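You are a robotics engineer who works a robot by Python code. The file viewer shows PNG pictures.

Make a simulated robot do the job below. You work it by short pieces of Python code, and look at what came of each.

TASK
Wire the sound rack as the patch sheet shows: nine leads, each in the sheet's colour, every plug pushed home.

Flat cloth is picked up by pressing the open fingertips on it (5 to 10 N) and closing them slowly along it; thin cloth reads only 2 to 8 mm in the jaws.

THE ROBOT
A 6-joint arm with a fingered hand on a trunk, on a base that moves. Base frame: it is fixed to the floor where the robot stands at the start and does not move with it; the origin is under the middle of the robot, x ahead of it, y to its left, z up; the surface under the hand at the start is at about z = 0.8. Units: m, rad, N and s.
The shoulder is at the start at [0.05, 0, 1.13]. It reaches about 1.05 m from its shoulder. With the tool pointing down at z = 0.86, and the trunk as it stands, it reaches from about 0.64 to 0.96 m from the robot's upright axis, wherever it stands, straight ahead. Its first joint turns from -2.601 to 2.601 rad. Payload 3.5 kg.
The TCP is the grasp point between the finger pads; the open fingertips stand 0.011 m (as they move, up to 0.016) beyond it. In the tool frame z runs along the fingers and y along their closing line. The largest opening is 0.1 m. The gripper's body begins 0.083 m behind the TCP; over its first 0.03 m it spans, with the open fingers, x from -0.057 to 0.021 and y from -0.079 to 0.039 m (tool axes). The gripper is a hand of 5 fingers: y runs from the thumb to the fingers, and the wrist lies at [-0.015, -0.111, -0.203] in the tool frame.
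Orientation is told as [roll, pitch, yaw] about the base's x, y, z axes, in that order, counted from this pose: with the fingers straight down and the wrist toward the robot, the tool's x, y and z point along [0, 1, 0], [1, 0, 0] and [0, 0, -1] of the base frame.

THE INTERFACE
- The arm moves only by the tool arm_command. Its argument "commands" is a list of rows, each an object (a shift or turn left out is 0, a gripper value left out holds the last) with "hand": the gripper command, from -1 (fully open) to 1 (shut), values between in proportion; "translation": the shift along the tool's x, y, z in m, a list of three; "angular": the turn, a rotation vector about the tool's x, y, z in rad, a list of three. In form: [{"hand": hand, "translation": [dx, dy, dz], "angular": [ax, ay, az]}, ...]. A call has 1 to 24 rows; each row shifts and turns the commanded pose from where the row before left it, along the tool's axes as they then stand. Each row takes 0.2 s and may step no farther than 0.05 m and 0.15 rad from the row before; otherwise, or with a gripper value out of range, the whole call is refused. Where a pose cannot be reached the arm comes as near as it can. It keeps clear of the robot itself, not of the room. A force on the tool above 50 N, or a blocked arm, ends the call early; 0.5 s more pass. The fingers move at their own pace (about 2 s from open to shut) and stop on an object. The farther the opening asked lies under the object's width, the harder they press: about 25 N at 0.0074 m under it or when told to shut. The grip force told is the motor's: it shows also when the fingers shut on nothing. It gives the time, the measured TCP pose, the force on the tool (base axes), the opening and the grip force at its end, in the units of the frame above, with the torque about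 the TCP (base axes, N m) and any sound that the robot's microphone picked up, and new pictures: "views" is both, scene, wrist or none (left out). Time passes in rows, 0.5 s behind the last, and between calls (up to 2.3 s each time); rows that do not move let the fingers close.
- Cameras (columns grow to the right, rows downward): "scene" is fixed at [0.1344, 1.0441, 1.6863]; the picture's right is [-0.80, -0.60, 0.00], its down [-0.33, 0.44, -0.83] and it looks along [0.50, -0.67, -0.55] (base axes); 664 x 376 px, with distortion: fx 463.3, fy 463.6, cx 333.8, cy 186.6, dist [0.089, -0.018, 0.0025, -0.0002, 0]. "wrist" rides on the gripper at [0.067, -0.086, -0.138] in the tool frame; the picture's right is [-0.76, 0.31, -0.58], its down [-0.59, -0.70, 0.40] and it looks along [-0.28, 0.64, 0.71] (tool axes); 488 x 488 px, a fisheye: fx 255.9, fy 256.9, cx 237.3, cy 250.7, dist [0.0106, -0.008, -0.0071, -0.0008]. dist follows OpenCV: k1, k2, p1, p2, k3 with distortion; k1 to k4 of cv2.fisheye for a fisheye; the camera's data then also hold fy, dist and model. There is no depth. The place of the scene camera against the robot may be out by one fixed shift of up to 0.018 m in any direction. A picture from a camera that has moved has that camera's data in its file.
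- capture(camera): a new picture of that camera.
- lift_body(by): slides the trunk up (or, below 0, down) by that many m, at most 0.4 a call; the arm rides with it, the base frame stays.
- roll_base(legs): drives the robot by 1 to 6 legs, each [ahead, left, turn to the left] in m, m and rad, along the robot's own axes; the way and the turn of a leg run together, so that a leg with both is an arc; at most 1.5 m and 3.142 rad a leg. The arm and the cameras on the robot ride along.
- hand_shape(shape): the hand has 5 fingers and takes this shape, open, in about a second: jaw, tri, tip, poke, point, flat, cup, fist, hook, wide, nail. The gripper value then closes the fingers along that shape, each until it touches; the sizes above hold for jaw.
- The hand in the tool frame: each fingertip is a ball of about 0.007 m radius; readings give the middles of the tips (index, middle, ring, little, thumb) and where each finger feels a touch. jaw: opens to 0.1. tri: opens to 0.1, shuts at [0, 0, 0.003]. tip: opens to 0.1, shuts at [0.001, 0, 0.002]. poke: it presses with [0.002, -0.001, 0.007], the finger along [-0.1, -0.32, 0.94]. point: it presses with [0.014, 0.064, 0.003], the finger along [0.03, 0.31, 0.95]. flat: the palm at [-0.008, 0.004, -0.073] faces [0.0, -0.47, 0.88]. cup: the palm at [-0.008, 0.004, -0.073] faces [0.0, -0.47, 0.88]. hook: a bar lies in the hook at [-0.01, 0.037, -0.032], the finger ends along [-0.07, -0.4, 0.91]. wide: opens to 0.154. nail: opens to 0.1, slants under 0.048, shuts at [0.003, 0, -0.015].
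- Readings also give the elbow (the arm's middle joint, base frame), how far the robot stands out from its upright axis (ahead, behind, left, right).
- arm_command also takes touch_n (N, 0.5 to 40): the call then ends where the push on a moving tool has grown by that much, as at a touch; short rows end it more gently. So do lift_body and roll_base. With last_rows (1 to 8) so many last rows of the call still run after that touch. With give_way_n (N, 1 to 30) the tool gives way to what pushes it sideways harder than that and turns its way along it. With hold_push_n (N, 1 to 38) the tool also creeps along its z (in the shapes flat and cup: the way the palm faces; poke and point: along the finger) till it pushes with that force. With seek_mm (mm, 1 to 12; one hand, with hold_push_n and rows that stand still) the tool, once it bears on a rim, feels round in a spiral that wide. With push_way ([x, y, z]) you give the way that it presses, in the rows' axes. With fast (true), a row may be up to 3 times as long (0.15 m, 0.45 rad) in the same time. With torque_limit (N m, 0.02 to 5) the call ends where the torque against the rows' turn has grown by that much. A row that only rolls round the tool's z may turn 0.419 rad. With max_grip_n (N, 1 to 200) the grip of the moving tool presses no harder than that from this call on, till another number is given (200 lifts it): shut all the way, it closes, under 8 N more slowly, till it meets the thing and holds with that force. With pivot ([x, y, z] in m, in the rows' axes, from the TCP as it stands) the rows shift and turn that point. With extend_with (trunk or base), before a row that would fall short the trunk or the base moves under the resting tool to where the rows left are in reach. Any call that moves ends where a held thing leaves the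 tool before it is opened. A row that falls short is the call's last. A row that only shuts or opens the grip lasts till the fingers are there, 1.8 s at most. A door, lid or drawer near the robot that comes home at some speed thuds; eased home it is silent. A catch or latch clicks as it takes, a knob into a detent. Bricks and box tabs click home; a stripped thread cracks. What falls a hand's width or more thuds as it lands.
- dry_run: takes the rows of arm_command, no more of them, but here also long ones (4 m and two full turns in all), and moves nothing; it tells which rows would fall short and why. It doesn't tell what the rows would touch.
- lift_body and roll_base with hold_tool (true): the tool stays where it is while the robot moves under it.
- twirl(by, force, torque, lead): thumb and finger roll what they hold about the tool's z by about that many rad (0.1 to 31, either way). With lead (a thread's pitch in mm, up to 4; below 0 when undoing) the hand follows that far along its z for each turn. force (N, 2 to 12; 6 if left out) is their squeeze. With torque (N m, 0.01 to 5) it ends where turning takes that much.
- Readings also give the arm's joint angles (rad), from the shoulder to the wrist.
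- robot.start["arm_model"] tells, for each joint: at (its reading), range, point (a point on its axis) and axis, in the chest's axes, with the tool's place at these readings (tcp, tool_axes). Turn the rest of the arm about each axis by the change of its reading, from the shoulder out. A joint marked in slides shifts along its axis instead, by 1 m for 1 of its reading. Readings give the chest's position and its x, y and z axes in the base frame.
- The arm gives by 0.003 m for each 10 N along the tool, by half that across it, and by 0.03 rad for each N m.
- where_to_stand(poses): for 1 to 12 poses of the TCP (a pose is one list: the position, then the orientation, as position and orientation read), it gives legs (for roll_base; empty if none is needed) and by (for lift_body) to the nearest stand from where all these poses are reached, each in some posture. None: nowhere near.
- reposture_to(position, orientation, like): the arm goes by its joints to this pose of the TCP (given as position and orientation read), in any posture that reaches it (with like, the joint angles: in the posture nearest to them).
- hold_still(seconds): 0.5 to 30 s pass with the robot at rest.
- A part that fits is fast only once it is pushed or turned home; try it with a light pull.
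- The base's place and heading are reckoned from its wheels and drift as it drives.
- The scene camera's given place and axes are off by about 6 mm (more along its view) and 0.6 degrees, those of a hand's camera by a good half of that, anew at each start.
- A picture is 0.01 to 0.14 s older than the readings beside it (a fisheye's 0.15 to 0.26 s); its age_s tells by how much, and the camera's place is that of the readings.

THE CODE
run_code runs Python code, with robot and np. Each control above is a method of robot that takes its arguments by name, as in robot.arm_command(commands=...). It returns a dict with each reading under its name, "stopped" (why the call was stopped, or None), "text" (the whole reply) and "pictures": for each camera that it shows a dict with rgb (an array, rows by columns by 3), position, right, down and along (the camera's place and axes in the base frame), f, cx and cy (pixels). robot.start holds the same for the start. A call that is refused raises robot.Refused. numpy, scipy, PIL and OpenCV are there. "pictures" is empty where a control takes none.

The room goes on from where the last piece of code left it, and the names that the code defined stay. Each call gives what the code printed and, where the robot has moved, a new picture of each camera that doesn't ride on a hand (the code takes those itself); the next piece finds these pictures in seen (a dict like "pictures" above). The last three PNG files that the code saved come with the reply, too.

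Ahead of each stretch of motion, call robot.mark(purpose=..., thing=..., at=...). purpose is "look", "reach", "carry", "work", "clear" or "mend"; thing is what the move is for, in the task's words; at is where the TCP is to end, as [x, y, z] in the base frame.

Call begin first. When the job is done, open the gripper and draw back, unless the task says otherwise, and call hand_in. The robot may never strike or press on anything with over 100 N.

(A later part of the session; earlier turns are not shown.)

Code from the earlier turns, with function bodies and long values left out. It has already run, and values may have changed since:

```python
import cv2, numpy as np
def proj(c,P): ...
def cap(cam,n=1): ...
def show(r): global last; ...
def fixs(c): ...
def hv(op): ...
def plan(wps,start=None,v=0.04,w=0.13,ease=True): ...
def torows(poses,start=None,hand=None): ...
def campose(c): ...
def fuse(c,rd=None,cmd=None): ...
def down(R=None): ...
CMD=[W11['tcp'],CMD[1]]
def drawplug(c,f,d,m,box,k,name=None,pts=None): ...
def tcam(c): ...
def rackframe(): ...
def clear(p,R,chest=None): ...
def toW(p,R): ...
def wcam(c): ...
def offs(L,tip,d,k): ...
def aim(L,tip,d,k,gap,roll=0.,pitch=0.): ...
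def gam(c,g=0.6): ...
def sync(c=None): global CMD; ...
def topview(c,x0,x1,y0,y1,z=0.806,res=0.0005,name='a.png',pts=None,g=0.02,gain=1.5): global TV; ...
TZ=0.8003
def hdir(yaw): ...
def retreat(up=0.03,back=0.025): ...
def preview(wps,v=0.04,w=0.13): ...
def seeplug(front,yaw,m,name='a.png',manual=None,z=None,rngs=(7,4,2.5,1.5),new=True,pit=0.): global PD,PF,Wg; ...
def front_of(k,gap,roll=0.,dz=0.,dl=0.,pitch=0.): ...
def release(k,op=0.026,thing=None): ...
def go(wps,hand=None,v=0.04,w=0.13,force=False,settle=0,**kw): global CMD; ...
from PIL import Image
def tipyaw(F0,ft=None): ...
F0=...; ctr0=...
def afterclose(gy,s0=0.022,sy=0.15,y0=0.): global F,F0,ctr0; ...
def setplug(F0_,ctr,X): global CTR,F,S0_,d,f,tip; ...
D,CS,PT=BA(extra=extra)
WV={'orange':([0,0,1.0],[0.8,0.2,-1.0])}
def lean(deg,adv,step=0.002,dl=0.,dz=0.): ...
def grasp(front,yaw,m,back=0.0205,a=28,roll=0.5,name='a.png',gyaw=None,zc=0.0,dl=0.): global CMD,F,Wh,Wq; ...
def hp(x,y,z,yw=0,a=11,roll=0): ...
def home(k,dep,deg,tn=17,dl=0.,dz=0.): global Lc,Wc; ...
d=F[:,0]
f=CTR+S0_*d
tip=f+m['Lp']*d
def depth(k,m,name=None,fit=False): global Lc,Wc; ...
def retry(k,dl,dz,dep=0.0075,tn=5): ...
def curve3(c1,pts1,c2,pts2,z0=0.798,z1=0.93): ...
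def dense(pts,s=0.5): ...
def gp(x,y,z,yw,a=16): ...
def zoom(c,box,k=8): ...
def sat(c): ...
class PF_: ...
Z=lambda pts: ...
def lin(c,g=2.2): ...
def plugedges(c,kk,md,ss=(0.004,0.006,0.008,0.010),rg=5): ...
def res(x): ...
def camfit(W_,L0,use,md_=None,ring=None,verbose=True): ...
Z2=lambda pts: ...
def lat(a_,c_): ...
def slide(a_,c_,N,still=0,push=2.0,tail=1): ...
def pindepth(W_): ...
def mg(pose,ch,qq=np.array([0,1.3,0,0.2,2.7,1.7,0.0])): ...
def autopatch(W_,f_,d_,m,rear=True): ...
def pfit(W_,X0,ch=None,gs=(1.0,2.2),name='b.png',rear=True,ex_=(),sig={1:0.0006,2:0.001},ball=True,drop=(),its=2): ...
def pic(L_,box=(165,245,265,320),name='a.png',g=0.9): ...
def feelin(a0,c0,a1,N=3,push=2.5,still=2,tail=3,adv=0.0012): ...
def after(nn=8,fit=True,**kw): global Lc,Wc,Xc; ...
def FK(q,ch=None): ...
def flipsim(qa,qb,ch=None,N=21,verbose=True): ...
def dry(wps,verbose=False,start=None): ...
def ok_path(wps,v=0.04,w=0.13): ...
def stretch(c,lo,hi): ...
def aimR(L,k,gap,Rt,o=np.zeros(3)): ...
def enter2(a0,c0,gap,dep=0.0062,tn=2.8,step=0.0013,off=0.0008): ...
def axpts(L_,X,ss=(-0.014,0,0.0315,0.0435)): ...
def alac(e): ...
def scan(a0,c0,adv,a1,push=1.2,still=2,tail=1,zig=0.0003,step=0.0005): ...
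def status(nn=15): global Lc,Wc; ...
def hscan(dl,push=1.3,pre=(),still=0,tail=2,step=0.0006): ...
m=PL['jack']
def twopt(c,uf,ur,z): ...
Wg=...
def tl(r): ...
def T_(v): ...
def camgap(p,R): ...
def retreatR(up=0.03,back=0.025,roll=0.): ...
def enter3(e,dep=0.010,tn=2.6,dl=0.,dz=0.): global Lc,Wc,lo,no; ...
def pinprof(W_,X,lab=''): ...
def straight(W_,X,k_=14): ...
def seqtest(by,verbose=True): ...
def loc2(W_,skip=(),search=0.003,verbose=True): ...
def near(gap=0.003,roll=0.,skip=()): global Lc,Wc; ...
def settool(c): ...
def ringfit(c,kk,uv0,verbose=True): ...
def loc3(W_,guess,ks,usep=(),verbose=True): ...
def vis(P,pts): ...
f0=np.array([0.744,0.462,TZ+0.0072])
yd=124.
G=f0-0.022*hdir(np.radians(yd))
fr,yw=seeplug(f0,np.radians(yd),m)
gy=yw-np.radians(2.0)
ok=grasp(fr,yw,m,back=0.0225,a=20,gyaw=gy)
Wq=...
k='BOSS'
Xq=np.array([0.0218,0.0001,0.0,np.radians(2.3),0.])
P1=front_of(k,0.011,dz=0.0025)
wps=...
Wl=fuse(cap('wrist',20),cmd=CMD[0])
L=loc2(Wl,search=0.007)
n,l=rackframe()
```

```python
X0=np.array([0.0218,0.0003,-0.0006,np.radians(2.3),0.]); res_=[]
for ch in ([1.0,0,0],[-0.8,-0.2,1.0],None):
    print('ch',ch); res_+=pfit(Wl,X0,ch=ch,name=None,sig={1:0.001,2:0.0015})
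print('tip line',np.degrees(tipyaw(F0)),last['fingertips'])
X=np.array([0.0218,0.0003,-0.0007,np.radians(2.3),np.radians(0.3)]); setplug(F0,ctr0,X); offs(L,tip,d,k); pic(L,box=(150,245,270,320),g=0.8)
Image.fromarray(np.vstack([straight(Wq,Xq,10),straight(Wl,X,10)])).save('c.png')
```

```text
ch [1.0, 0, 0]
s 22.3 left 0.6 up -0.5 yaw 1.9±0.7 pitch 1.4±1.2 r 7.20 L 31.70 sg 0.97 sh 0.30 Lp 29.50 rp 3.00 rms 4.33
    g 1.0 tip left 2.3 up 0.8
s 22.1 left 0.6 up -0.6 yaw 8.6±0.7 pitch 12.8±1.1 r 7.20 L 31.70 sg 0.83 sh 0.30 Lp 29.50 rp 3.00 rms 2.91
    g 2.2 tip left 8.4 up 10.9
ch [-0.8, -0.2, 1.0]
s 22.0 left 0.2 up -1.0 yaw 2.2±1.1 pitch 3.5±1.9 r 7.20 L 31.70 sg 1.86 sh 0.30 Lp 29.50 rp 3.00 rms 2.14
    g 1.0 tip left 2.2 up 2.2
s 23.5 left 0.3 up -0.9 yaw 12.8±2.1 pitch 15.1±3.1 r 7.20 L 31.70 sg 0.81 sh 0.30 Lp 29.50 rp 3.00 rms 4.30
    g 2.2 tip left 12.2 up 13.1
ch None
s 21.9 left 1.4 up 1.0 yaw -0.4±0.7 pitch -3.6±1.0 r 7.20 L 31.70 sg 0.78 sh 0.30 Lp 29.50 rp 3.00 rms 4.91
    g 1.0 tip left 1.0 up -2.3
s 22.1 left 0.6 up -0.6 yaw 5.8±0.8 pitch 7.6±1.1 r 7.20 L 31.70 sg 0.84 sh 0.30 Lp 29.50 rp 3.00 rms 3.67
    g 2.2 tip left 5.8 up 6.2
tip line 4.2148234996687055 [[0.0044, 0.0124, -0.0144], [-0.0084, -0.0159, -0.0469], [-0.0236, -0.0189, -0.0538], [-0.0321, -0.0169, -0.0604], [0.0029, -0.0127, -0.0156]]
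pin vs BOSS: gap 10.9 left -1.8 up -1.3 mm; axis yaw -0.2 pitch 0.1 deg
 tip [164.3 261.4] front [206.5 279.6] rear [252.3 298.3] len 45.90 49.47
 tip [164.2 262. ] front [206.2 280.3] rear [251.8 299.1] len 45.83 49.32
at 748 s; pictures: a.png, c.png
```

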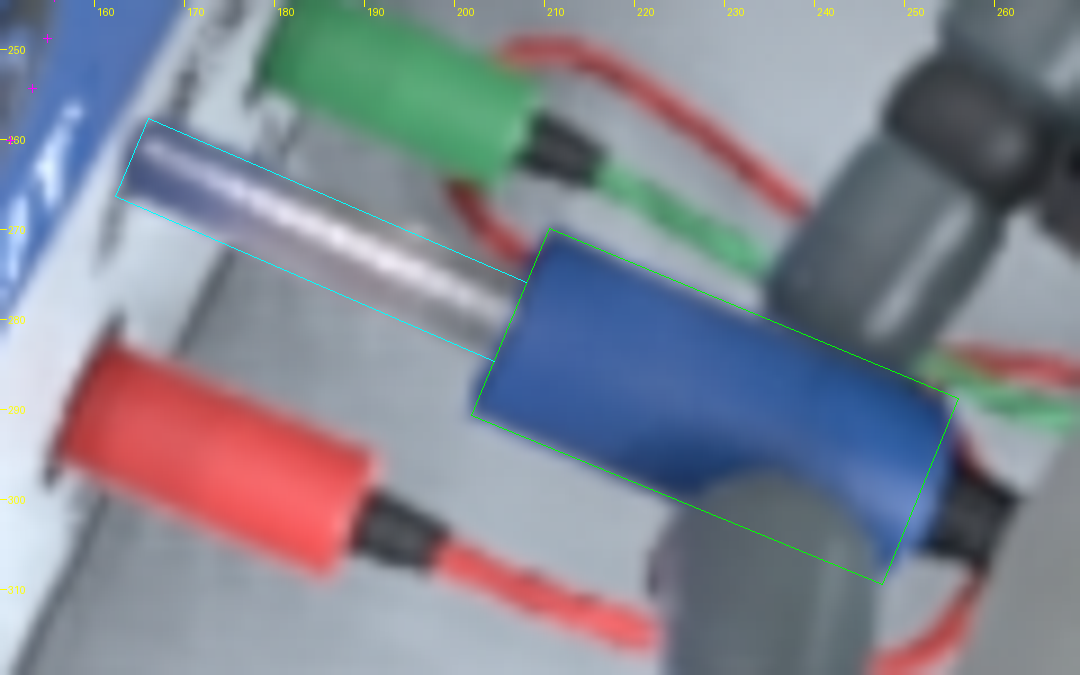

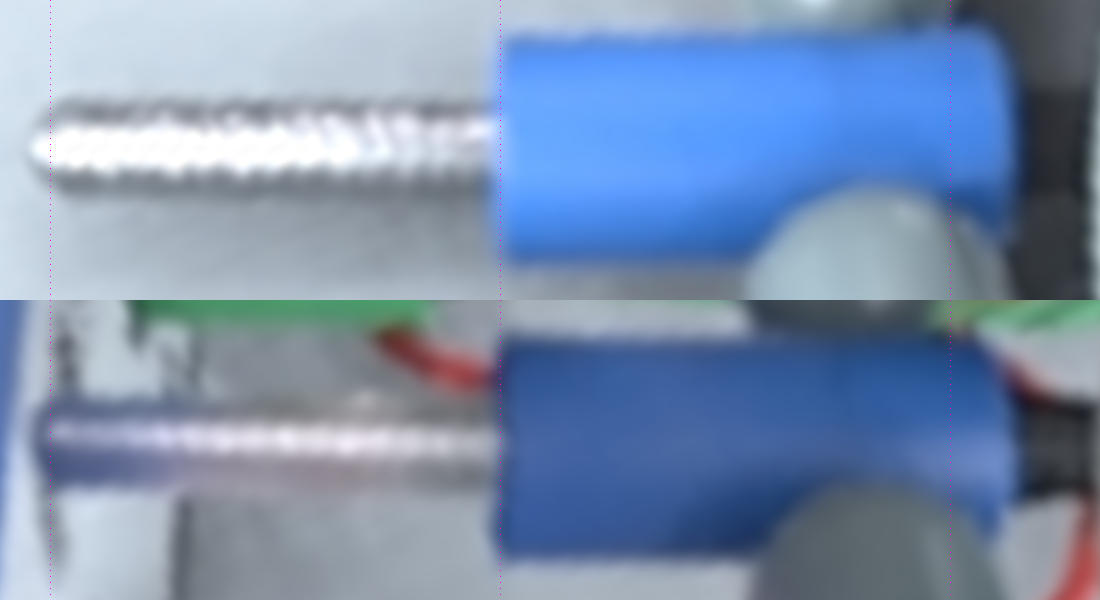

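```python
X=np.array([0.0219,0.0003,-0.0007,np.radians(2.6),np.radians(1.35)]); setplug(F0,ctr0,X); offs(L,tip,d,k)
robot.mark(purpose='work',thing='blue lead: plug into BOSS OUT',at=[float(x) for x in aim(L,tip,d,k,-m['Lp'])[0]])
a1=aim(L,tip,d,k,0.0032); ps=plan([a1],v=0.004,w=0.04,ease=False)
show(robot.arm_command(commands=torows(ps))); sync()
Wc=fuse(cap('wrist',20),cmd=CMD[0]); Lc=loc2(Wc,search=0.008); e=offs(Lc,tip,d,k)
useL=[('R1',0,'jack'),('R1',1,'jack'),('R3',0,'jack'),('R3',1,'jack'),('R4',0,'jack'),('R4',1,'jack'),('GUARD',0,'jack'),('GUARD',1,'jack')]
L2=camfit(Wc,Lc,useL); offs(L2,tip,d,k)
for ch in ([1.0,0,0],None): pfit(Wc,X,ch=ch,name=None,sig={1:0.001,2:0.0015})
pic(Lc,box=(140,240,265,315),g=0.8)
```

```text
pin vs BOSS: gap 10.8 left -1.6 up -0.4 mm; axis yaw 0.2 pitch 1.1 deg
t 749.1 stop: None | p [0.944, 0.277, 0.9257] o [0.325, 0.0, -1.586] F [0.2, 0.3, -0.7] T [0.01, 0.05, 0.01] open 0.0094 grip 5.4 
   q [-0.103, 1.429, 0.0, 0.182, -0.71, -1.272, 1.948] chest [0.1639, 0.331, 1.2075]
   >> touch: [[0.004, 0.0071, -0.0139], -, -, -, [0.0028, -0.0063, -0.0138]]
   >> joints allow a turn about the tool's z of: [1.396, -1.222]
no sockets
pin vs BOSS: gap 3.0 left 2.2 up 0.6 mm; axis yaw 0.2 pitch 0.0 deg
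camfit left -1.8 up -0.3 mm roll 1.4 mrad [ 0.09  0.47  0.58  0.08 -0.05 -0.55 -0.4  -0.03]
pin vs BOSS: gap 3.0 left 0.6 up 0.1 mm; axis yaw 0.2 pitch 0.0 deg
s 22.1 left 0.0 up -2.0 yaw 2.7±0.5 pitch 4.3±0.8 r 7.20 L 31.70 sg 0.99 sh 0.30 Lp 29.50 rp 3.00 rms 3.79
    g 1.0 tip left 2.4 up 2.0
s 22.0 left 0.6 up -0.7 yaw 7.3±0.7 pitch 11.6±1.0 r 7.20 L 31.70 sg 0.98 sh 0.30 Lp 29.50 rp 3.00 rms 3.04
    g 2.2 tip left 7.2 up 9.7
s 22.0 left -0.3 up -2.2 yaw 4.5±0.6 pitch 6.1±0.8 r 7.20 L 31.70 sg 0.87 sh 0.30 Lp 29.50 rp 3.00 rms 3.29
    g 1.0 tip left 3.8 up 3.3
s 22.1 left 1.0 up -0.2 yaw 4.1±0.6 pitch 5.8±0.9 r 7.20 L 31.70 sg 0.84 sh 0.30 Lp 29.50 rp 3.00 rms 2.78
    g 2.2 tip left 4.6 up 5.0
at 749 s; pictures: scene, a.png
```

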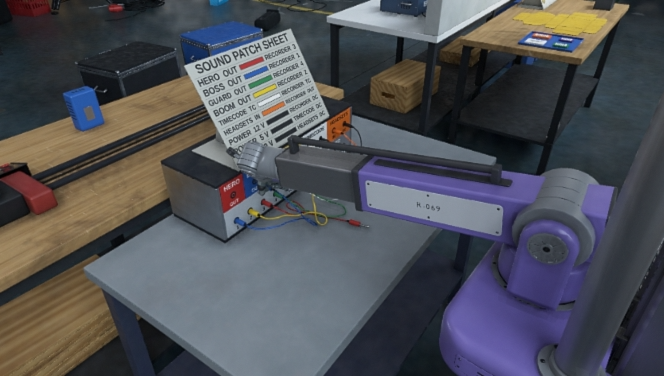

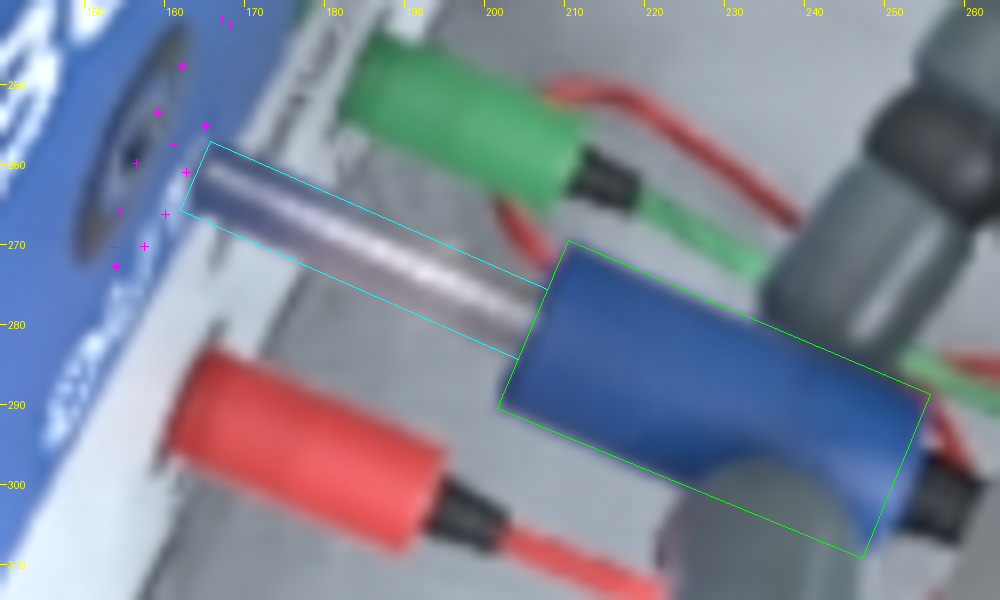

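```python
Lc=loc3(Wc,{'BOSS':(156,257.8)},['HERO','GUARD'],useL); 
X=np.array([0.0219,0.0003,-0.0007,np.radians(2.9),np.radians(1.85)]); setplug(F0,ctr0,X)
e=offs(Lc,tip,d,k); pic(Lc,box=(140,240,265,315),g=0.8)
```

```text
BOSS [156.22 257.05] r 11.0 score 0.28
HERO [ 90.99 379.81] r 10.9 score 0.42
GUARD [202.74 183.63] r 10.7 score 0.16
rings: shift [-2.7 -1.7 -0.5] rot [ 0.    0.02 -0.02] [-0.02  0.04  0.02 -0.03  0.02 -0.01]
+plugs: shift [-2.7 -1.6 -0.5] rot [-0.02  0.02 -0.02] [-0.03  0.29  0.8  -0.07  0.13  0.02 -0.22  0.12]
pin vs BOSS: gap 5.9 left 0.9 up 0.5 mm; axis yaw 0.5 pitch 0.5 deg
at 749 s; pictures: b.png, a.png
```

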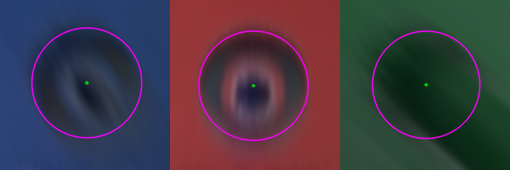

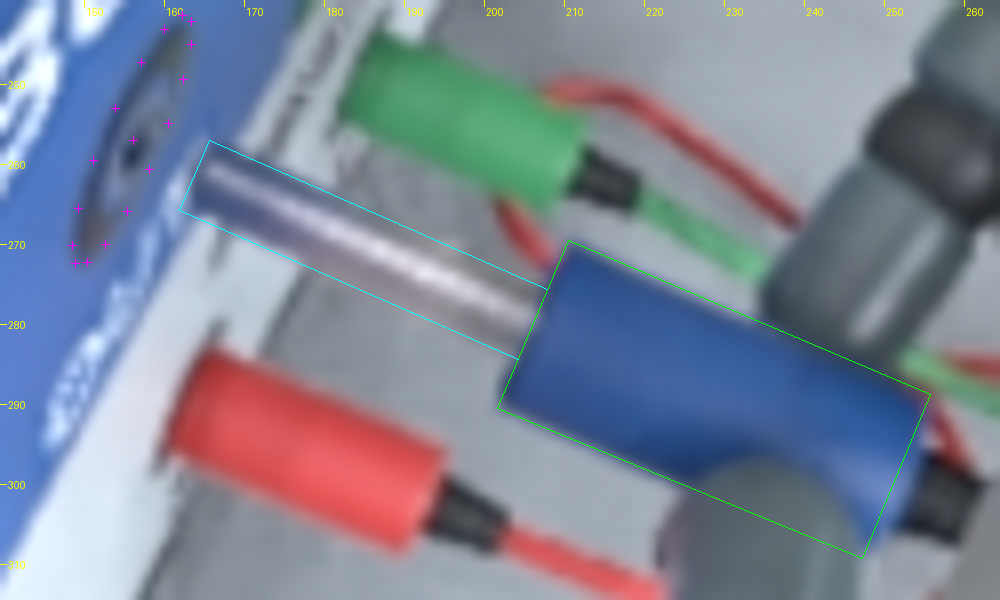

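```python
r1=robot.capture(camera='wrist'); r2=robot.capture(camera='wrist')
print({a:b for a,b in r1.items() if a not in('pictures','text')}.get('time'),r2.get('time'),r1['pictures']['wrist'].get('age_s'),r1.get('position'),r2.get('position'),campose(r1['pictures']['wrist'])[0],Wc['tcp'])
Wn=fuse(cap('wrist',20),cmd=CMD[0])
Ln=loc3(Wn,{'BOSS':(156,257.8)},['HERO','GUARD'],useL); e=offs(Ln,tip,d,k); pic(Ln,box=(140,240,265,315),g=0.8)
```

```text
None None 0.25 None None [0.9451 0.2752 0.9264] [0.9445 0.2761 0.926 ]
BOSS [156.24 256.99] r 10.9 score 0.28
HERO [ 91.   379.87] r 11.0 score 0.42
GUARD [202.71 183.53] r 10.9 score 0.16
rings: shift [-2.7 -1.7 -0.6] rot [ 0.    0.03 -0.05] [-0.04  0.05  0.02 -0.04  0.04  0.  ]
+plugs: shift [-2.7 -1.6 -0.6] rot [-0.02  0.02 -0.05] [ 0.    0.28  0.78 -0.06  0.12  0.05 -0.26  0.18]
pin vs BOSS: gap 5.9 left 0.9 up 0.4 mm; axis yaw 0.5 pitch 0.5 deg
at 749 s; pictures: b.png, a.png
```

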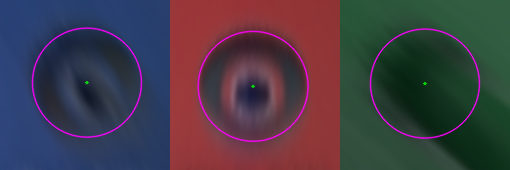

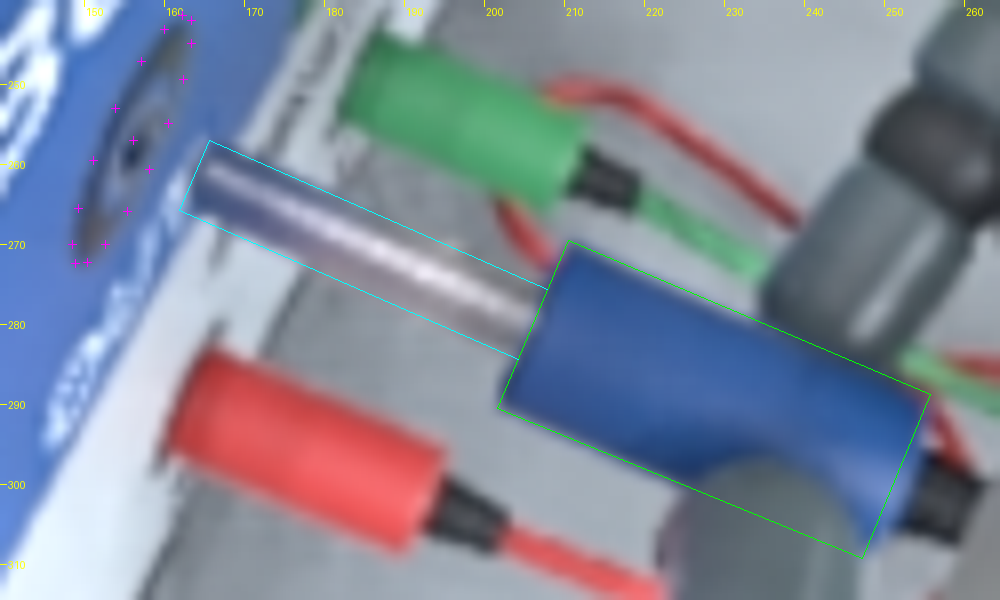

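```python
show(robot.hold_still(seconds=0.5)); sync()
Wc=fuse(cap('wrist',20),cmd=CMD[0]); c0=wcam(Wc); g=proj(c0,[PT[k]])[0]
Lc=loc3(Wc,{'BOSS':(g[0]+0.3,g[1]+1.5)},['HERO','GUARD'],useL); e=offs(Lc,tip,d,k); pic(Lc,box=(140,240,265,315),g=0.8)
for ch in ([1.0,0,0],None): pfit(Wc,X,ch=ch,name=None,sig={1:0.001,2:0.0015})
```

```text
t 749.6 stop: None | p [0.944, 0.2768, 0.9258] o [0.325, 0.0, -1.586] F [0.4, -0.5, 0.8] T [0.01, -0.06, 0.01] open 0.0094 grip 4.8 
   q [-0.103, 1.429, 0.0, 0.182, -0.71, -1.272, 1.948] chest [0.1638, 0.3309, 1.2075]
   >> mean force: [0.1, -0.14, 0.01]
   >> touch: [[0.0039, 0.0069, -0.0144], -, -, -, [0.0024, -0.0068, -0.0148]]
BOSS [159.41 258.44] r 10.6 score 0.12
HERO [ 95.2  381.34] r 10.9 score 0.39
GUARD [205.07 184.66] r 10.7 score 0.14
rings: shift [-0.5 -1.1 -0.2] rot [ 0.03  0.01 -0.06] [ 0.02 -0.02 -0.02 -0.01  0.01  0.04]
+plugs: shift [-0.5 -1.2 -0. ] rot [ 0.11  0.01 -0.05] [ 0.33  0.27  0.73  0.05  0.32  0.04 -0.08 -0.08]
pin vs BOSS: gap 3.7 left 1.3 up 1.0 mm; axis yaw 0.5 pitch 0.5 deg
s 22.0 left -0.8 up -3.3 yaw 5.9±0.7 pitch 9.1±1.1 r 7.20 L 31.70 sg 0.91 sh 0.30 Lp 29.50 rp 3.00 rms 3.97
    g 1.0 tip left 4.5 up 4.9
s 22.1 left 0.6 up -1.1 yaw 7.4±0.6 pitch 12.1±1.0 r 7.20 L 31.70 sg 0.83 sh 0.30 Lp 29.50 rp 3.00 rms 2.12
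    g 2.2 tip left 7.3 up 9.8
s 22.1 left 0.6 up -0.4 yaw 4.4±0.7 pitch 5.1±1.1 r 7.20 L 31.70 sg 0.85 sh 0.30 Lp 29.50 rp 3.00 rms 3.83
    g 1.0 tip left 4.6 up 4.2
s 22.1 left 0.8 up -0.5 yaw 6.7±0.7 pitch 9.9±1.0 r 7.20 L 31.70 sg 0.86 sh 0.30 Lp 29.50 rp 3.00 rms 3.20
    g 2.2 tip left 6.8 up 8.4
at 750 s; pictures: scene, b.png, a.png
```

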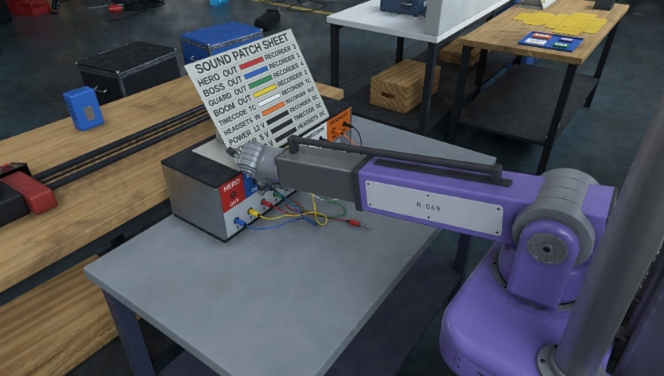

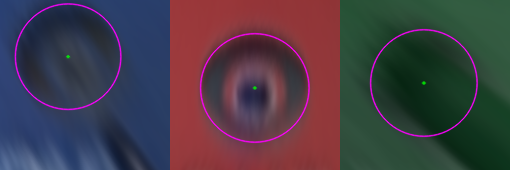

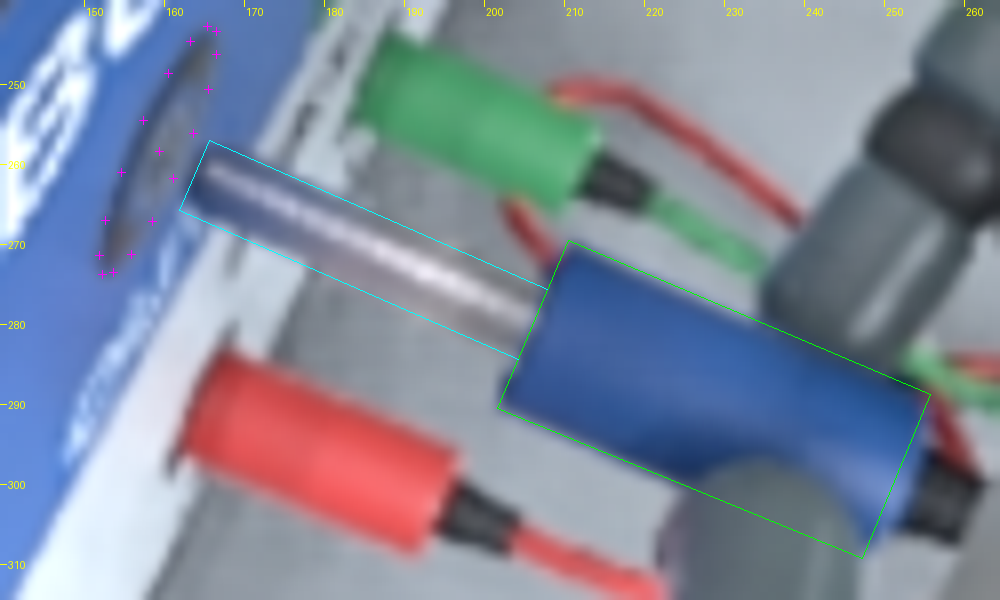

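```python
exq=[[(198,260),(214,260),(214,271),(207,277),(198,275)]]
for W_ in (Wl,Wc):
    for ch in ([1.0,0,0],None): pfit(W_,X,ch=ch,name='b.png',sig={1:0.0005,2:0.0007},rear=False,ex_=exq)
print('on table, loose')
for ch in ([1.0,0,0],None): pfit(Wq,Xq,ch=ch,name=None,sig={1:0.0005,2:0.0007},rear=False,ex_=exq)
```

```text
s 22.1 left 0.4 up -1.1 yaw 3.6±0.7 pitch 5.1±1.1 r 7.20 L 31.70 sg 0.90 sh 0.30 Lp 29.50 rp 3.00 rms 1.78
    g 1.0 tip left 3.7 up 3.5
s 22.0 left 1.3 up 0.1 yaw 6.8±0.5 pitch 10.9±0.9 r 7.20 L 31.70 sg 0.80 sh 0.30 Lp 29.50 rp 3.00 rms 1.57
    g 2.2 tip left 7.4 up 9.9
s 22.1 left 0.4 up -1.1 yaw 3.8±0.8 pitch 5.4±1.2 r 7.20 L 31.70 sg 0.85 sh 0.30 Lp 29.50 rp 3.00 rms 1.86
    g 1.0 tip left 3.9 up 3.7
s 22.0 left 0.8 up -0.7 yaw 5.7±0.6 pitch 8.9±1.0 r 7.20 L 31.70 sg 0.79 sh 0.30 Lp 29.50 rp 3.00 rms 1.78
    g 2.2 tip left 6.0 up 7.3
s 22.0 left 0.2 up -1.6 yaw 4.0±0.6 pitch 6.3±1.0 r 7.20 L 31.70 sg 0.93 sh 0.30 Lp 29.50 rp 3.00 rms 1.68
    g 1.0 tip left 3.8 up 4.0
s 22.0 left 1.3 up -0.1 yaw 6.4±0.6 pitch 10.7±0.9 r 7.20 L 31.70 sg 0.83 sh 0.30 Lp 29.50 rp 3.00 rms 1.49
    g 2.2 tip left 7.0 up 9.5
s 22.0 left 0.4 up -1.3 yaw 4.6±0.7 pitch 7.2±1.1 r 7.20 L 31.70 sg 0.89 sh 0.30 Lp 29.50 rp 3.00 rms 1.75
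    g 1.0 tip left 4.5 up 5.1
s 22.0 left 1.2 up -0.1 yaw 5.6±0.6 pitch 9.2±0.9 r 7.20 L 31.70 sg 0.83 sh 0.30 Lp 29.50 rp 3.00 rms 1.59
    g 2.2 tip left 6.2 up 8.2
on table, loose
s 21.7 left -0.1 up -0.1 yaw 2.3±0.8 pitch -0.5±1.3 r 7.20 L 31.70 sg 0.97 sh 0.30 Lp 29.50 rp 3.00 rms 1.68
    g 1.0 tip left 2.0 up -0.5
s 21.7 left 0.4 up 1.0 yaw 5.7±1.0 pitch 4.1±1.9 r 7.20 L 31.70 sg 0.94 sh 0.30 Lp 29.50 rp 3.00 rms 1.81
    g 2.2 tip left 5.5 up 4.8
s 21.5 left -0.1 up -0.2 yaw 4.2±1.6 pitch 3.1±2.6 r 7.20 L 31.70 sg 0.79 sh 0.30 Lp 29.50 rp 3.00 rms 1.85
    g 1.0 tip left 3.7 up 2.6
s 21.6 left 0.2 up 0.2 yaw 5.4±2.0 pitch 5.6±3.0 r 7.20 L 31.70 sg 0.77 sh 0.30 Lp 29.50 rp 3.00 rms 2.33
    g 2.2 tip left 5.0 up 5.2
at 750 s; pictures: b.png
```

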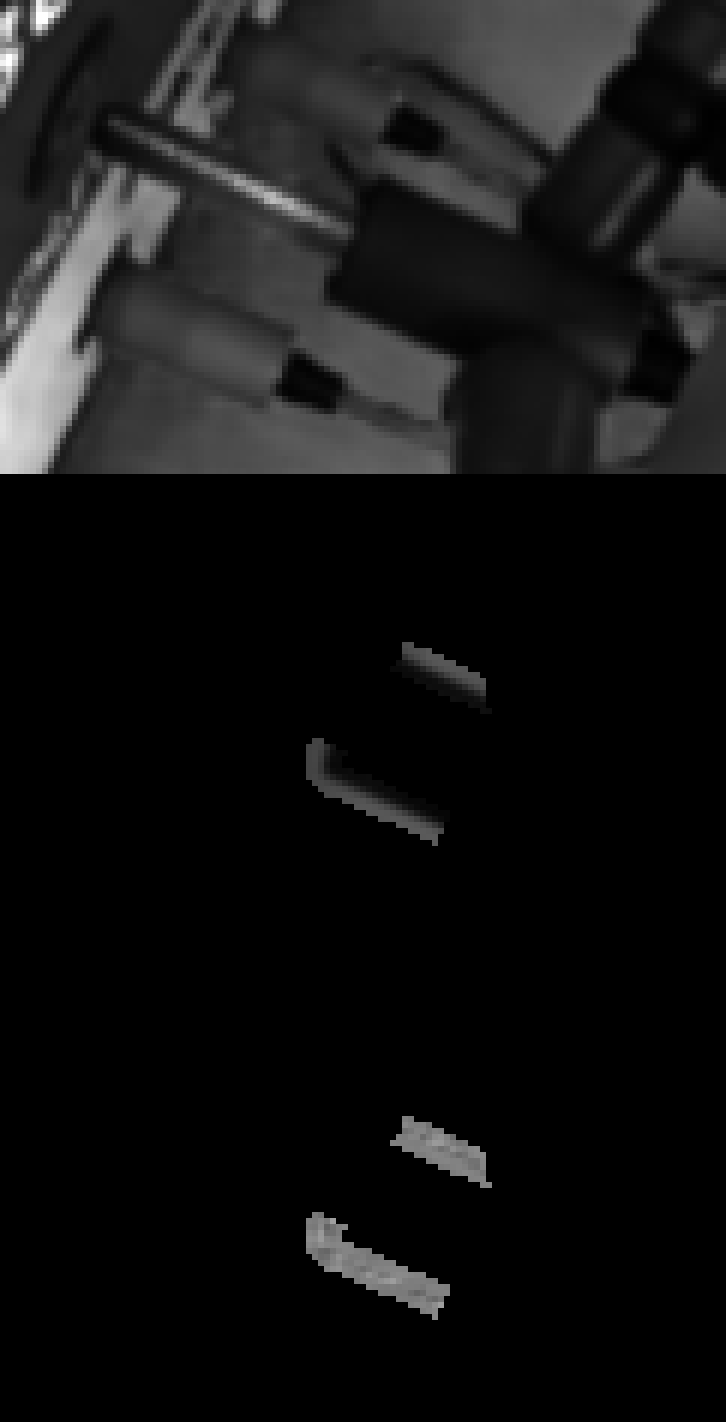

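```python
L=Lc; Wl=Wc
e=enter3(e,tn=2.4,dl=-0.0003,dz=-0.0005)
Image.fromarray(zoom(gam(Wc,0.8),(145,235,205,295),16)).save('b.png')
```

```text
t 752.9 stop: stopped in row 13: the force on the tool changed by as much as was asked; the commanded pose now lies on the row's line, as far along as the tool got | p [0.9578, 0.2754, 0.9249] o [0.325, 0.0, -1.586] F [0.2, -0.1, -0.6] T [0.0, 0.01, 0.01] open 0.0087 grip 6.1 
   q [-0.099, 1.431, 0.0, 0.195, -0.71, -1.271, 1.944] chest [0.1639, 0.331, 1.2075]
   >> touch: [[0.0046, 0.0064, -0.0139], -, -, -, [0.0029, -0.0077, -0.0143]]
   >> joints allow a turn about the tool's z of: [1.396, -1.222]
   >> stopped in row 13: the force on the tool changed by as much as was asked; the commanded pose now lies on the row's line, as far along as the tool got
pin vs BOSS: gap -9.2 left -0.6 up 0.2 mm; axis yaw 0.5 pitch 0.6 deg
at 753 s; pictures: scene, a.png, b.png
```

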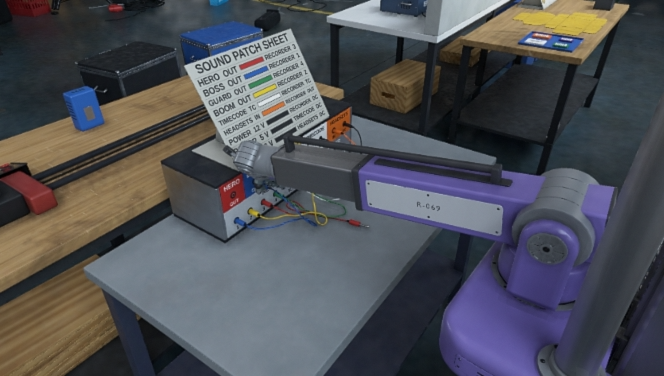

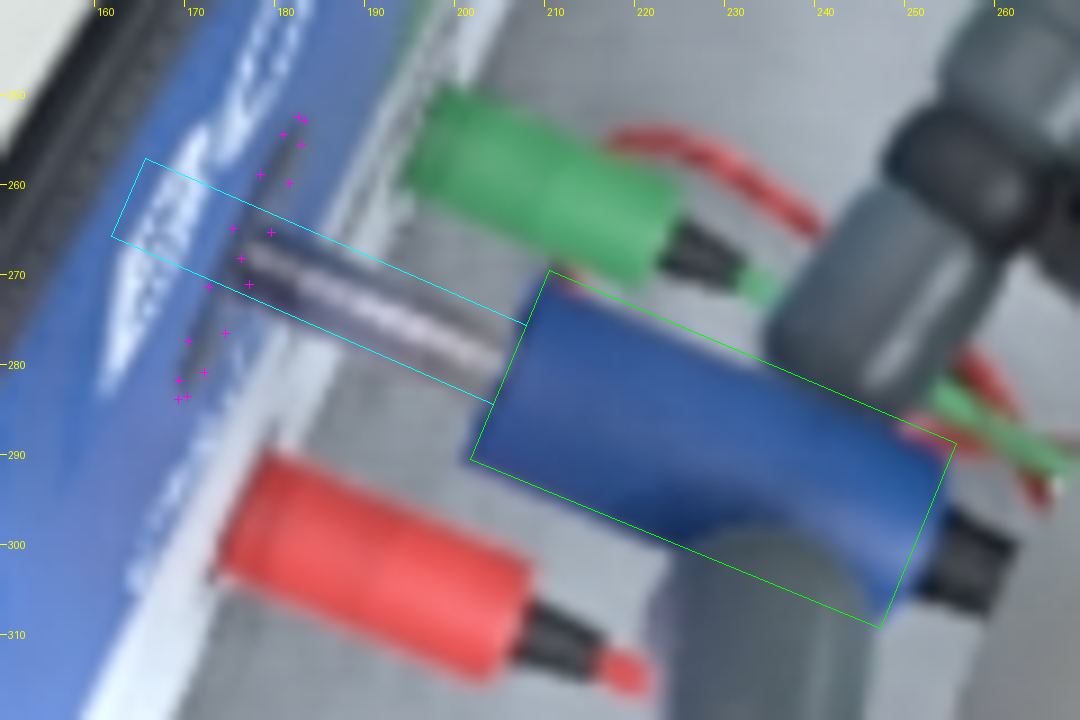

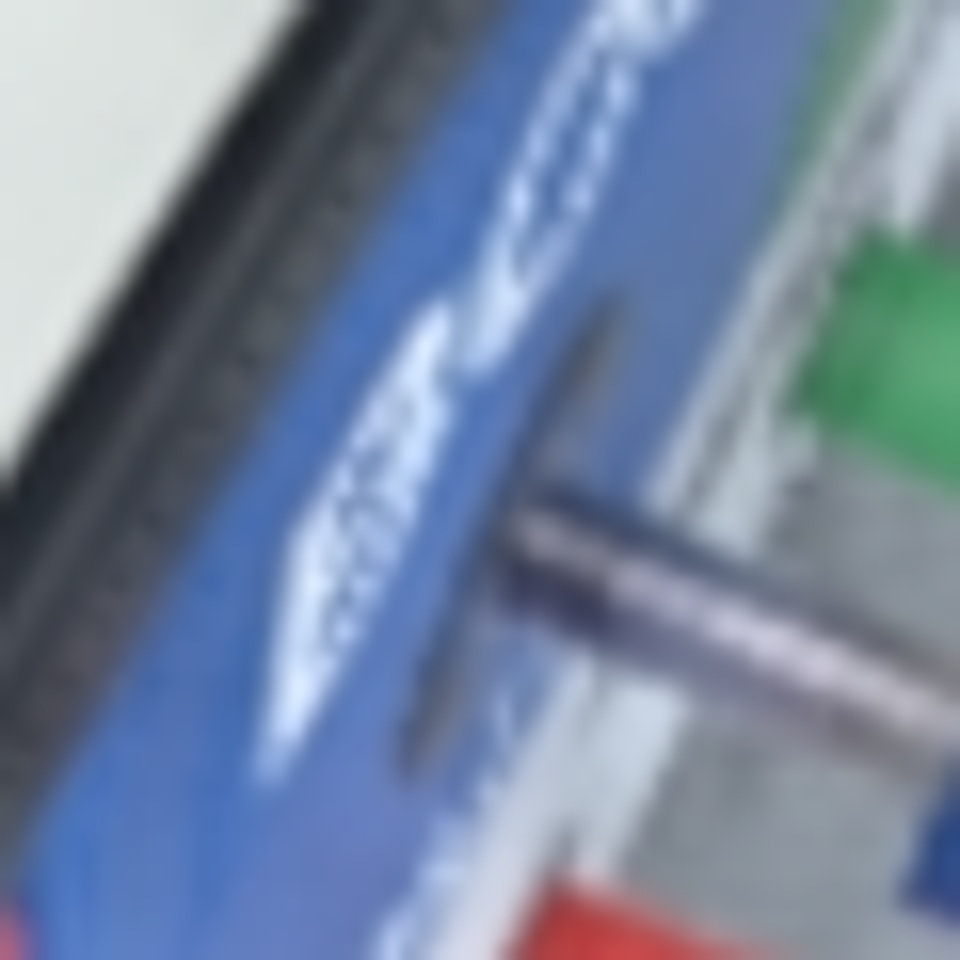

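```python
dep=e@n
ps=lean(4,m['Lp']-dep+0.004); print({a:round(b*1e3,1) for a,b in clear(*toW(*ps[-1])).items()})
ok=home(k,dep,4,tn=18,dl=0.0005,dz=-0.0002); print(ok)
```

```text
{'wrist': np.float64(103.0), 'base': np.float64(61.5), 'cam': np.float64(42.1), 'fore': np.float64(155.8), 'palm': np.float64(21.6), 'kn': np.float64(46.5)}
t 756.5 stop: None | p [0.9835, 0.2774, 0.9259] o [0.396, 0.006, -1.59] F [-13.5, 2.3, 2.4] T [-0.04, -0.18, -0.02] open 0.0089 grip 11.5 
   q [-0.099, 1.426, 0.0, 0.209, -0.733, -1.216, 2.002] chest [0.1628, 0.3304, 1.207]
   >> touch: [[0.0026, 0.0074, -0.0144], -, -, -, [0.0033, -0.0069, -0.0122]]
   >> joints allow a turn about the tool's z of: [1.396, -1.222]
   >> heard: snap
no sockets
True
at 757 s; pictures: scene, a.png
```

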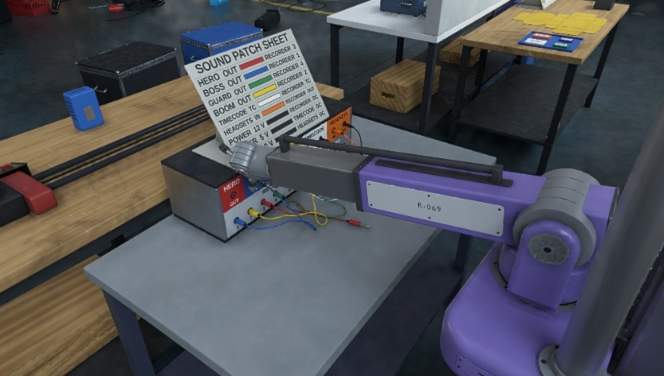

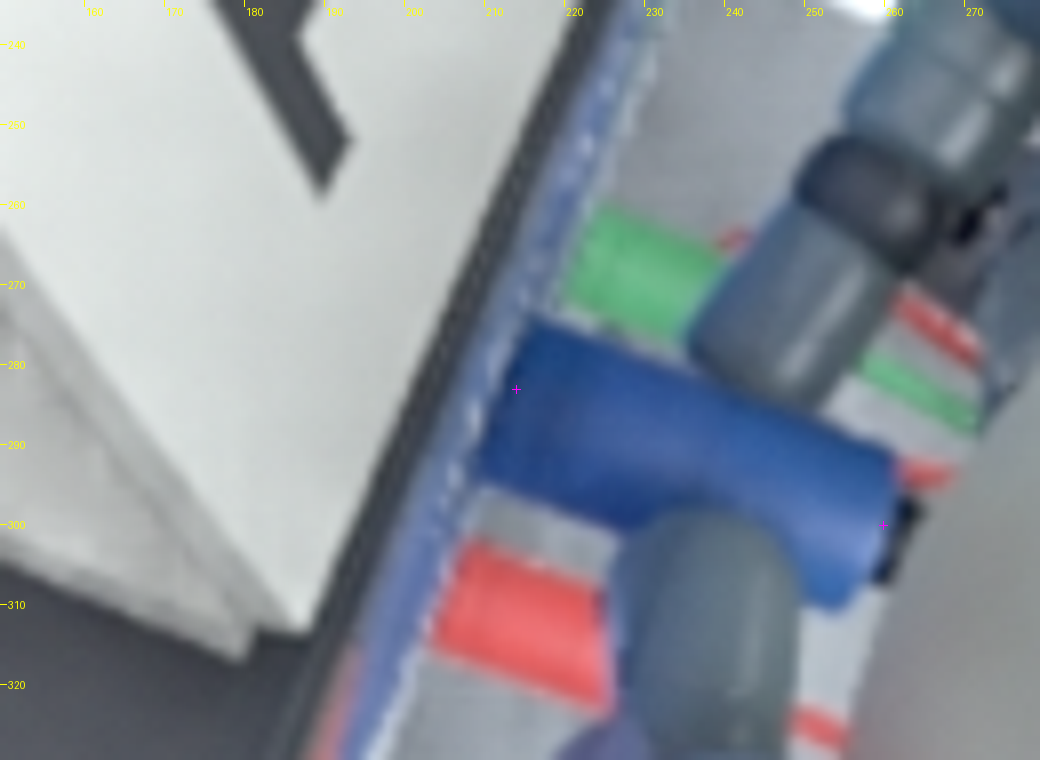

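```python
release(k,op=0.023,thing='blue plug in BOSS OUT')
S=fixs(cap('scene',12))
Image.fromarray(zoom(S,(230,170,390,250),7)).save('a.png')
topview(S,0.66,1.0,0.02,0.36,z=TZ+0.0072,res=0.0004,name='b.png',gain=1.4)
```

```text
t 758.2 stop: None | p [0.9824, 0.2742, 0.9235] o [0.393, 0.004, -1.587] F [-0.7, 0.2, 1.4] T [-0.01, 0.0, 0.0] open 0.0239 grip 0.1 
   q [-0.098, 1.424, 0.0, 0.209, -0.731, -1.215, 1.998] chest [0.1637, 0.3305, 1.2083]
   >> touch: [-, [-0.0066, 0.0023, -0.0269], -, -, -]
   >> joints allow a turn about the tool's z of: [1.396, -1.222]
at 758 s; pictures: scene, a.png, b.png
```

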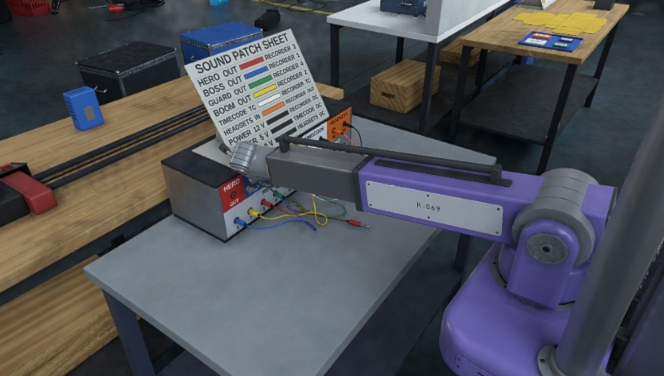

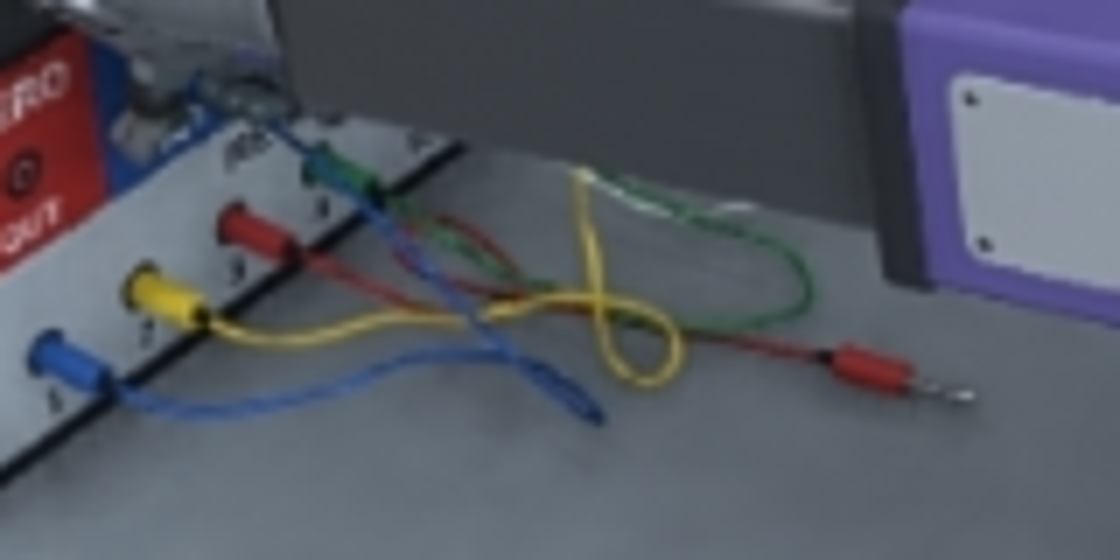

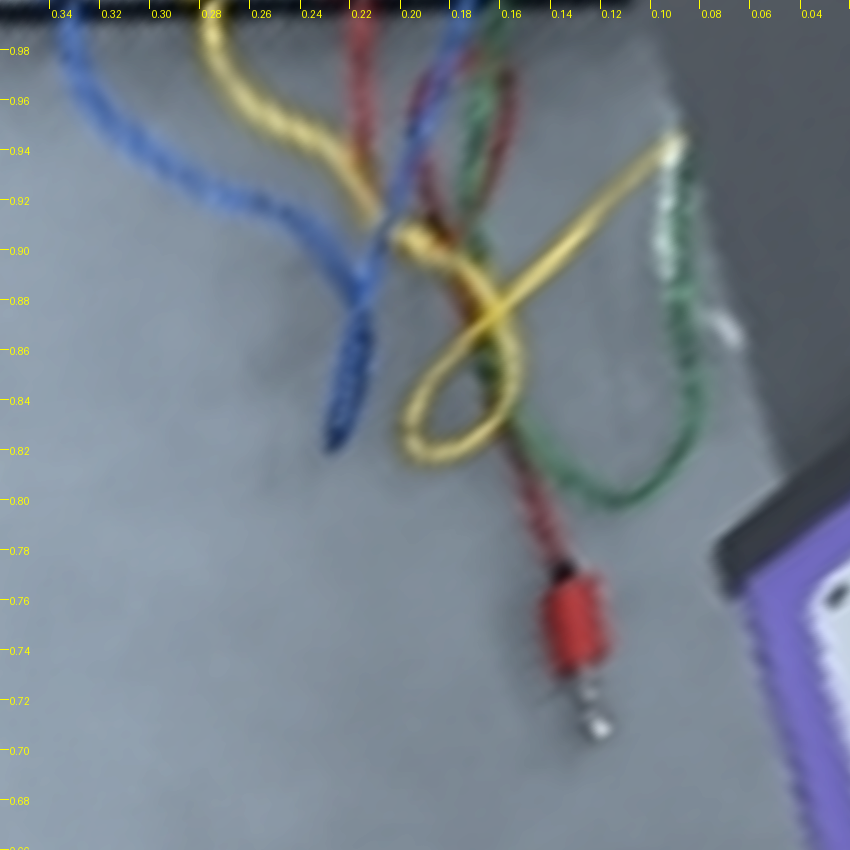

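```python
f0=np.array([0.734,0.127,TZ+0.0072]); yd=194.; G=f0-0.022*hdir(np.radians(yd))
for a_ in (19,17):
    wps=[retreat(0.034,0.018),gp(0.875,0.235,0.965,45,18),gp(0.80,0.175,0.915,115,15),gp(0.765,0.14,0.865,170,a_-2),gp(G[0],G[1],TZ+0.036,yd-2,a_)]
    w2=wps+[gp(G[0],G[1],TZ+0.0078,yd-2,a_)]
    preview(w2); print(a_,ok_path(w2))
```

```text
rows 29 margins [2.0602 0.5944 0.0512 2.1349 0.105  0.9046] jump 0.26 q [ 0.4327  1.2576  0.      0.2611  0.3519 -1.8837 -2.0973] {'wrist': 0.1, 'base': 0.099, 'cam': 0.075, 'fore': 0.153, 'palm': 0.053, 'kn': 0.069}
DRY: would fall short: row 18, 19, 20, 21, 22, 23, 24 (row 18: the arm would meet the robot's body; short by 0.009 m and 0.105 rad; another posture of the arm reaches the last pose; with extend_with the robot looks for a place from which the rows are in reach)
fingertips at the last pose, as now bent (base frame): [[0.751, 0.147, 0.807], [0.775, 0.119, 0.824], [0.792, 0.119, 0.827], [0.804, 0.121, 0.82
19 False
rows 29 margins [2.0599 0.5958 0.0512 2.1349 0.1259 0.8838] jump 0.26 q [ 0.4378  1.259   0.      0.2557  0.3639 -1.8627 -2.1182] {'wrist': 0.106, 'base': 0.099, 'cam': 0.075, 'fore': 0.158, 'palm': 0.053, 'kn': 0.069}
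DRY: would fall short: row 19, 20, 21, 22, 23 (row 19: the arm would meet the robot's body; short by 0.006 m and 0.07 rad; another posture of the arm reaches the last pose; with extend_with the robot looks for a place from which the rows are in reach)
fingertips at the last pose, as now bent (base frame): [[0.751, 0.147, 0.807], [0.775, 0.119, 0.825], [0.791, 0.118, 0.828], [0.803, 0.121, 0.831], [0.76
17 False
at 758 s; pictures: scene
```

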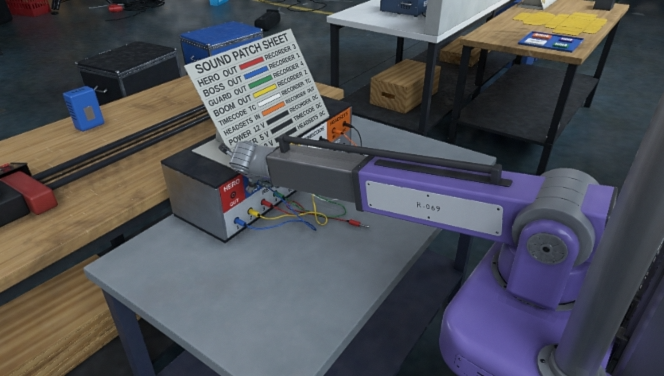

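```python
def approach(a0,a1,a2,yd_=194.,G_=None):
    G_=G if G_ is None else G_
    return [retreat(0.034,0.018),gp(0.875,0.235,0.965,45,18),gp(0.80,0.175,0.905,115,12),gp(0.765,0.14,0.855,170,a0),gp(G_[0],G_[1],TZ+0.036,yd_-2,a1),gp(G_[0],G_[1],TZ+0.0078,yd_-2,a2)]
for a0,a1,a2 in ((9,12,17),(10,13,18),(11,14,17),(8,11,19),(10,12,15)):
    w2=approach(a0,a1,a2); print(a0,a1,a2,end=' '); ok=ok_path(w2); print(ok)
```

```text
9 12 17 True
10 13 18 True
11 14 17 True
8 11 19 True
10 12 15 True
at 758 s; pictures: scene
```

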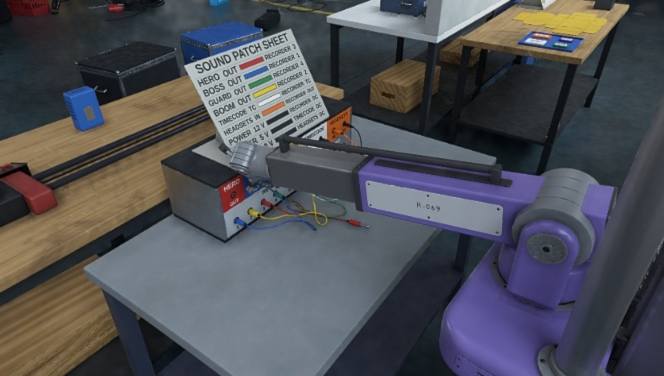

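```python
w2=approach(10,13,17.5); wps=w2[:-1]
preview(w2); assert ok_path(wps)
robot.mark(purpose='reach',thing='red lead: second plug',at=[float(x) for x in w2[-1][0]])
go(wps,hand=hv(0.023),w=0.14,settle=2)
fr,yw=seeplug(f0,np.radians(yd),m)
Image.fromarray(np.clip(gam(Wg,0.8)['rgb'],0,255).astype(np.uint8)).resize((976,976),Image.BICUBIC).save('b.png')
```

```text
rows 29 margins [2.0606 0.5954 0.0511 2.1349 0.1392 0.8673] jump 0.26 q [ 0.4365  1.2587  0.      0.257   0.361  -1.8679 -2.1129] {'wrist': 0.105, 'base': 0.099, 'cam': 0.075, 'fore': 0.157, 'palm': 0.053, 'kn': 0.069}
t 762.0 stop: None | p [0.813, 0.1812, 0.901] o [0.226, -0.011, 0.226] F [-0.1, -0.7, 0.4] T [0.01, 0.0, 0.03] open 0.0237 grip 0.0 
   q [0.419, 1.367, 0.0, 0.084, 0.649, -1.021, -0.834] chest [0.1634, 0.3291, 1.2075]
   >> joints allow a turn about the tool's z of: [2.793, -1.745]
t 764.8 stop: None | p [0.7552, 0.1273, 0.8209] o [0.23, -0.002, 1.775] F [0.0, -0.3, 0.2] T [-0.02, 0.0, 0.01] open 0.0237 grip 0.1 
   q [0.433, 1.3, 0.0, 0.236, 0.396, -1.855, -2.142] chest [0.1637, 0.3289, 1.2075]
   >> mean force: [-0.39, 0.03, -0.01]
   >> joints allow a turn about the tool's z of: [4.538, -0.349]
fit: front 14.7 mm ahead, off left/up 3.2 0.0 mm, yaw -2.6 pitch 0.0 deg, rms 0.30 px
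front [0.7349 0.1246 0.8075] yaw -168.6 box 150 261
at 765 s; pictures: scene, a.png, b.png
```

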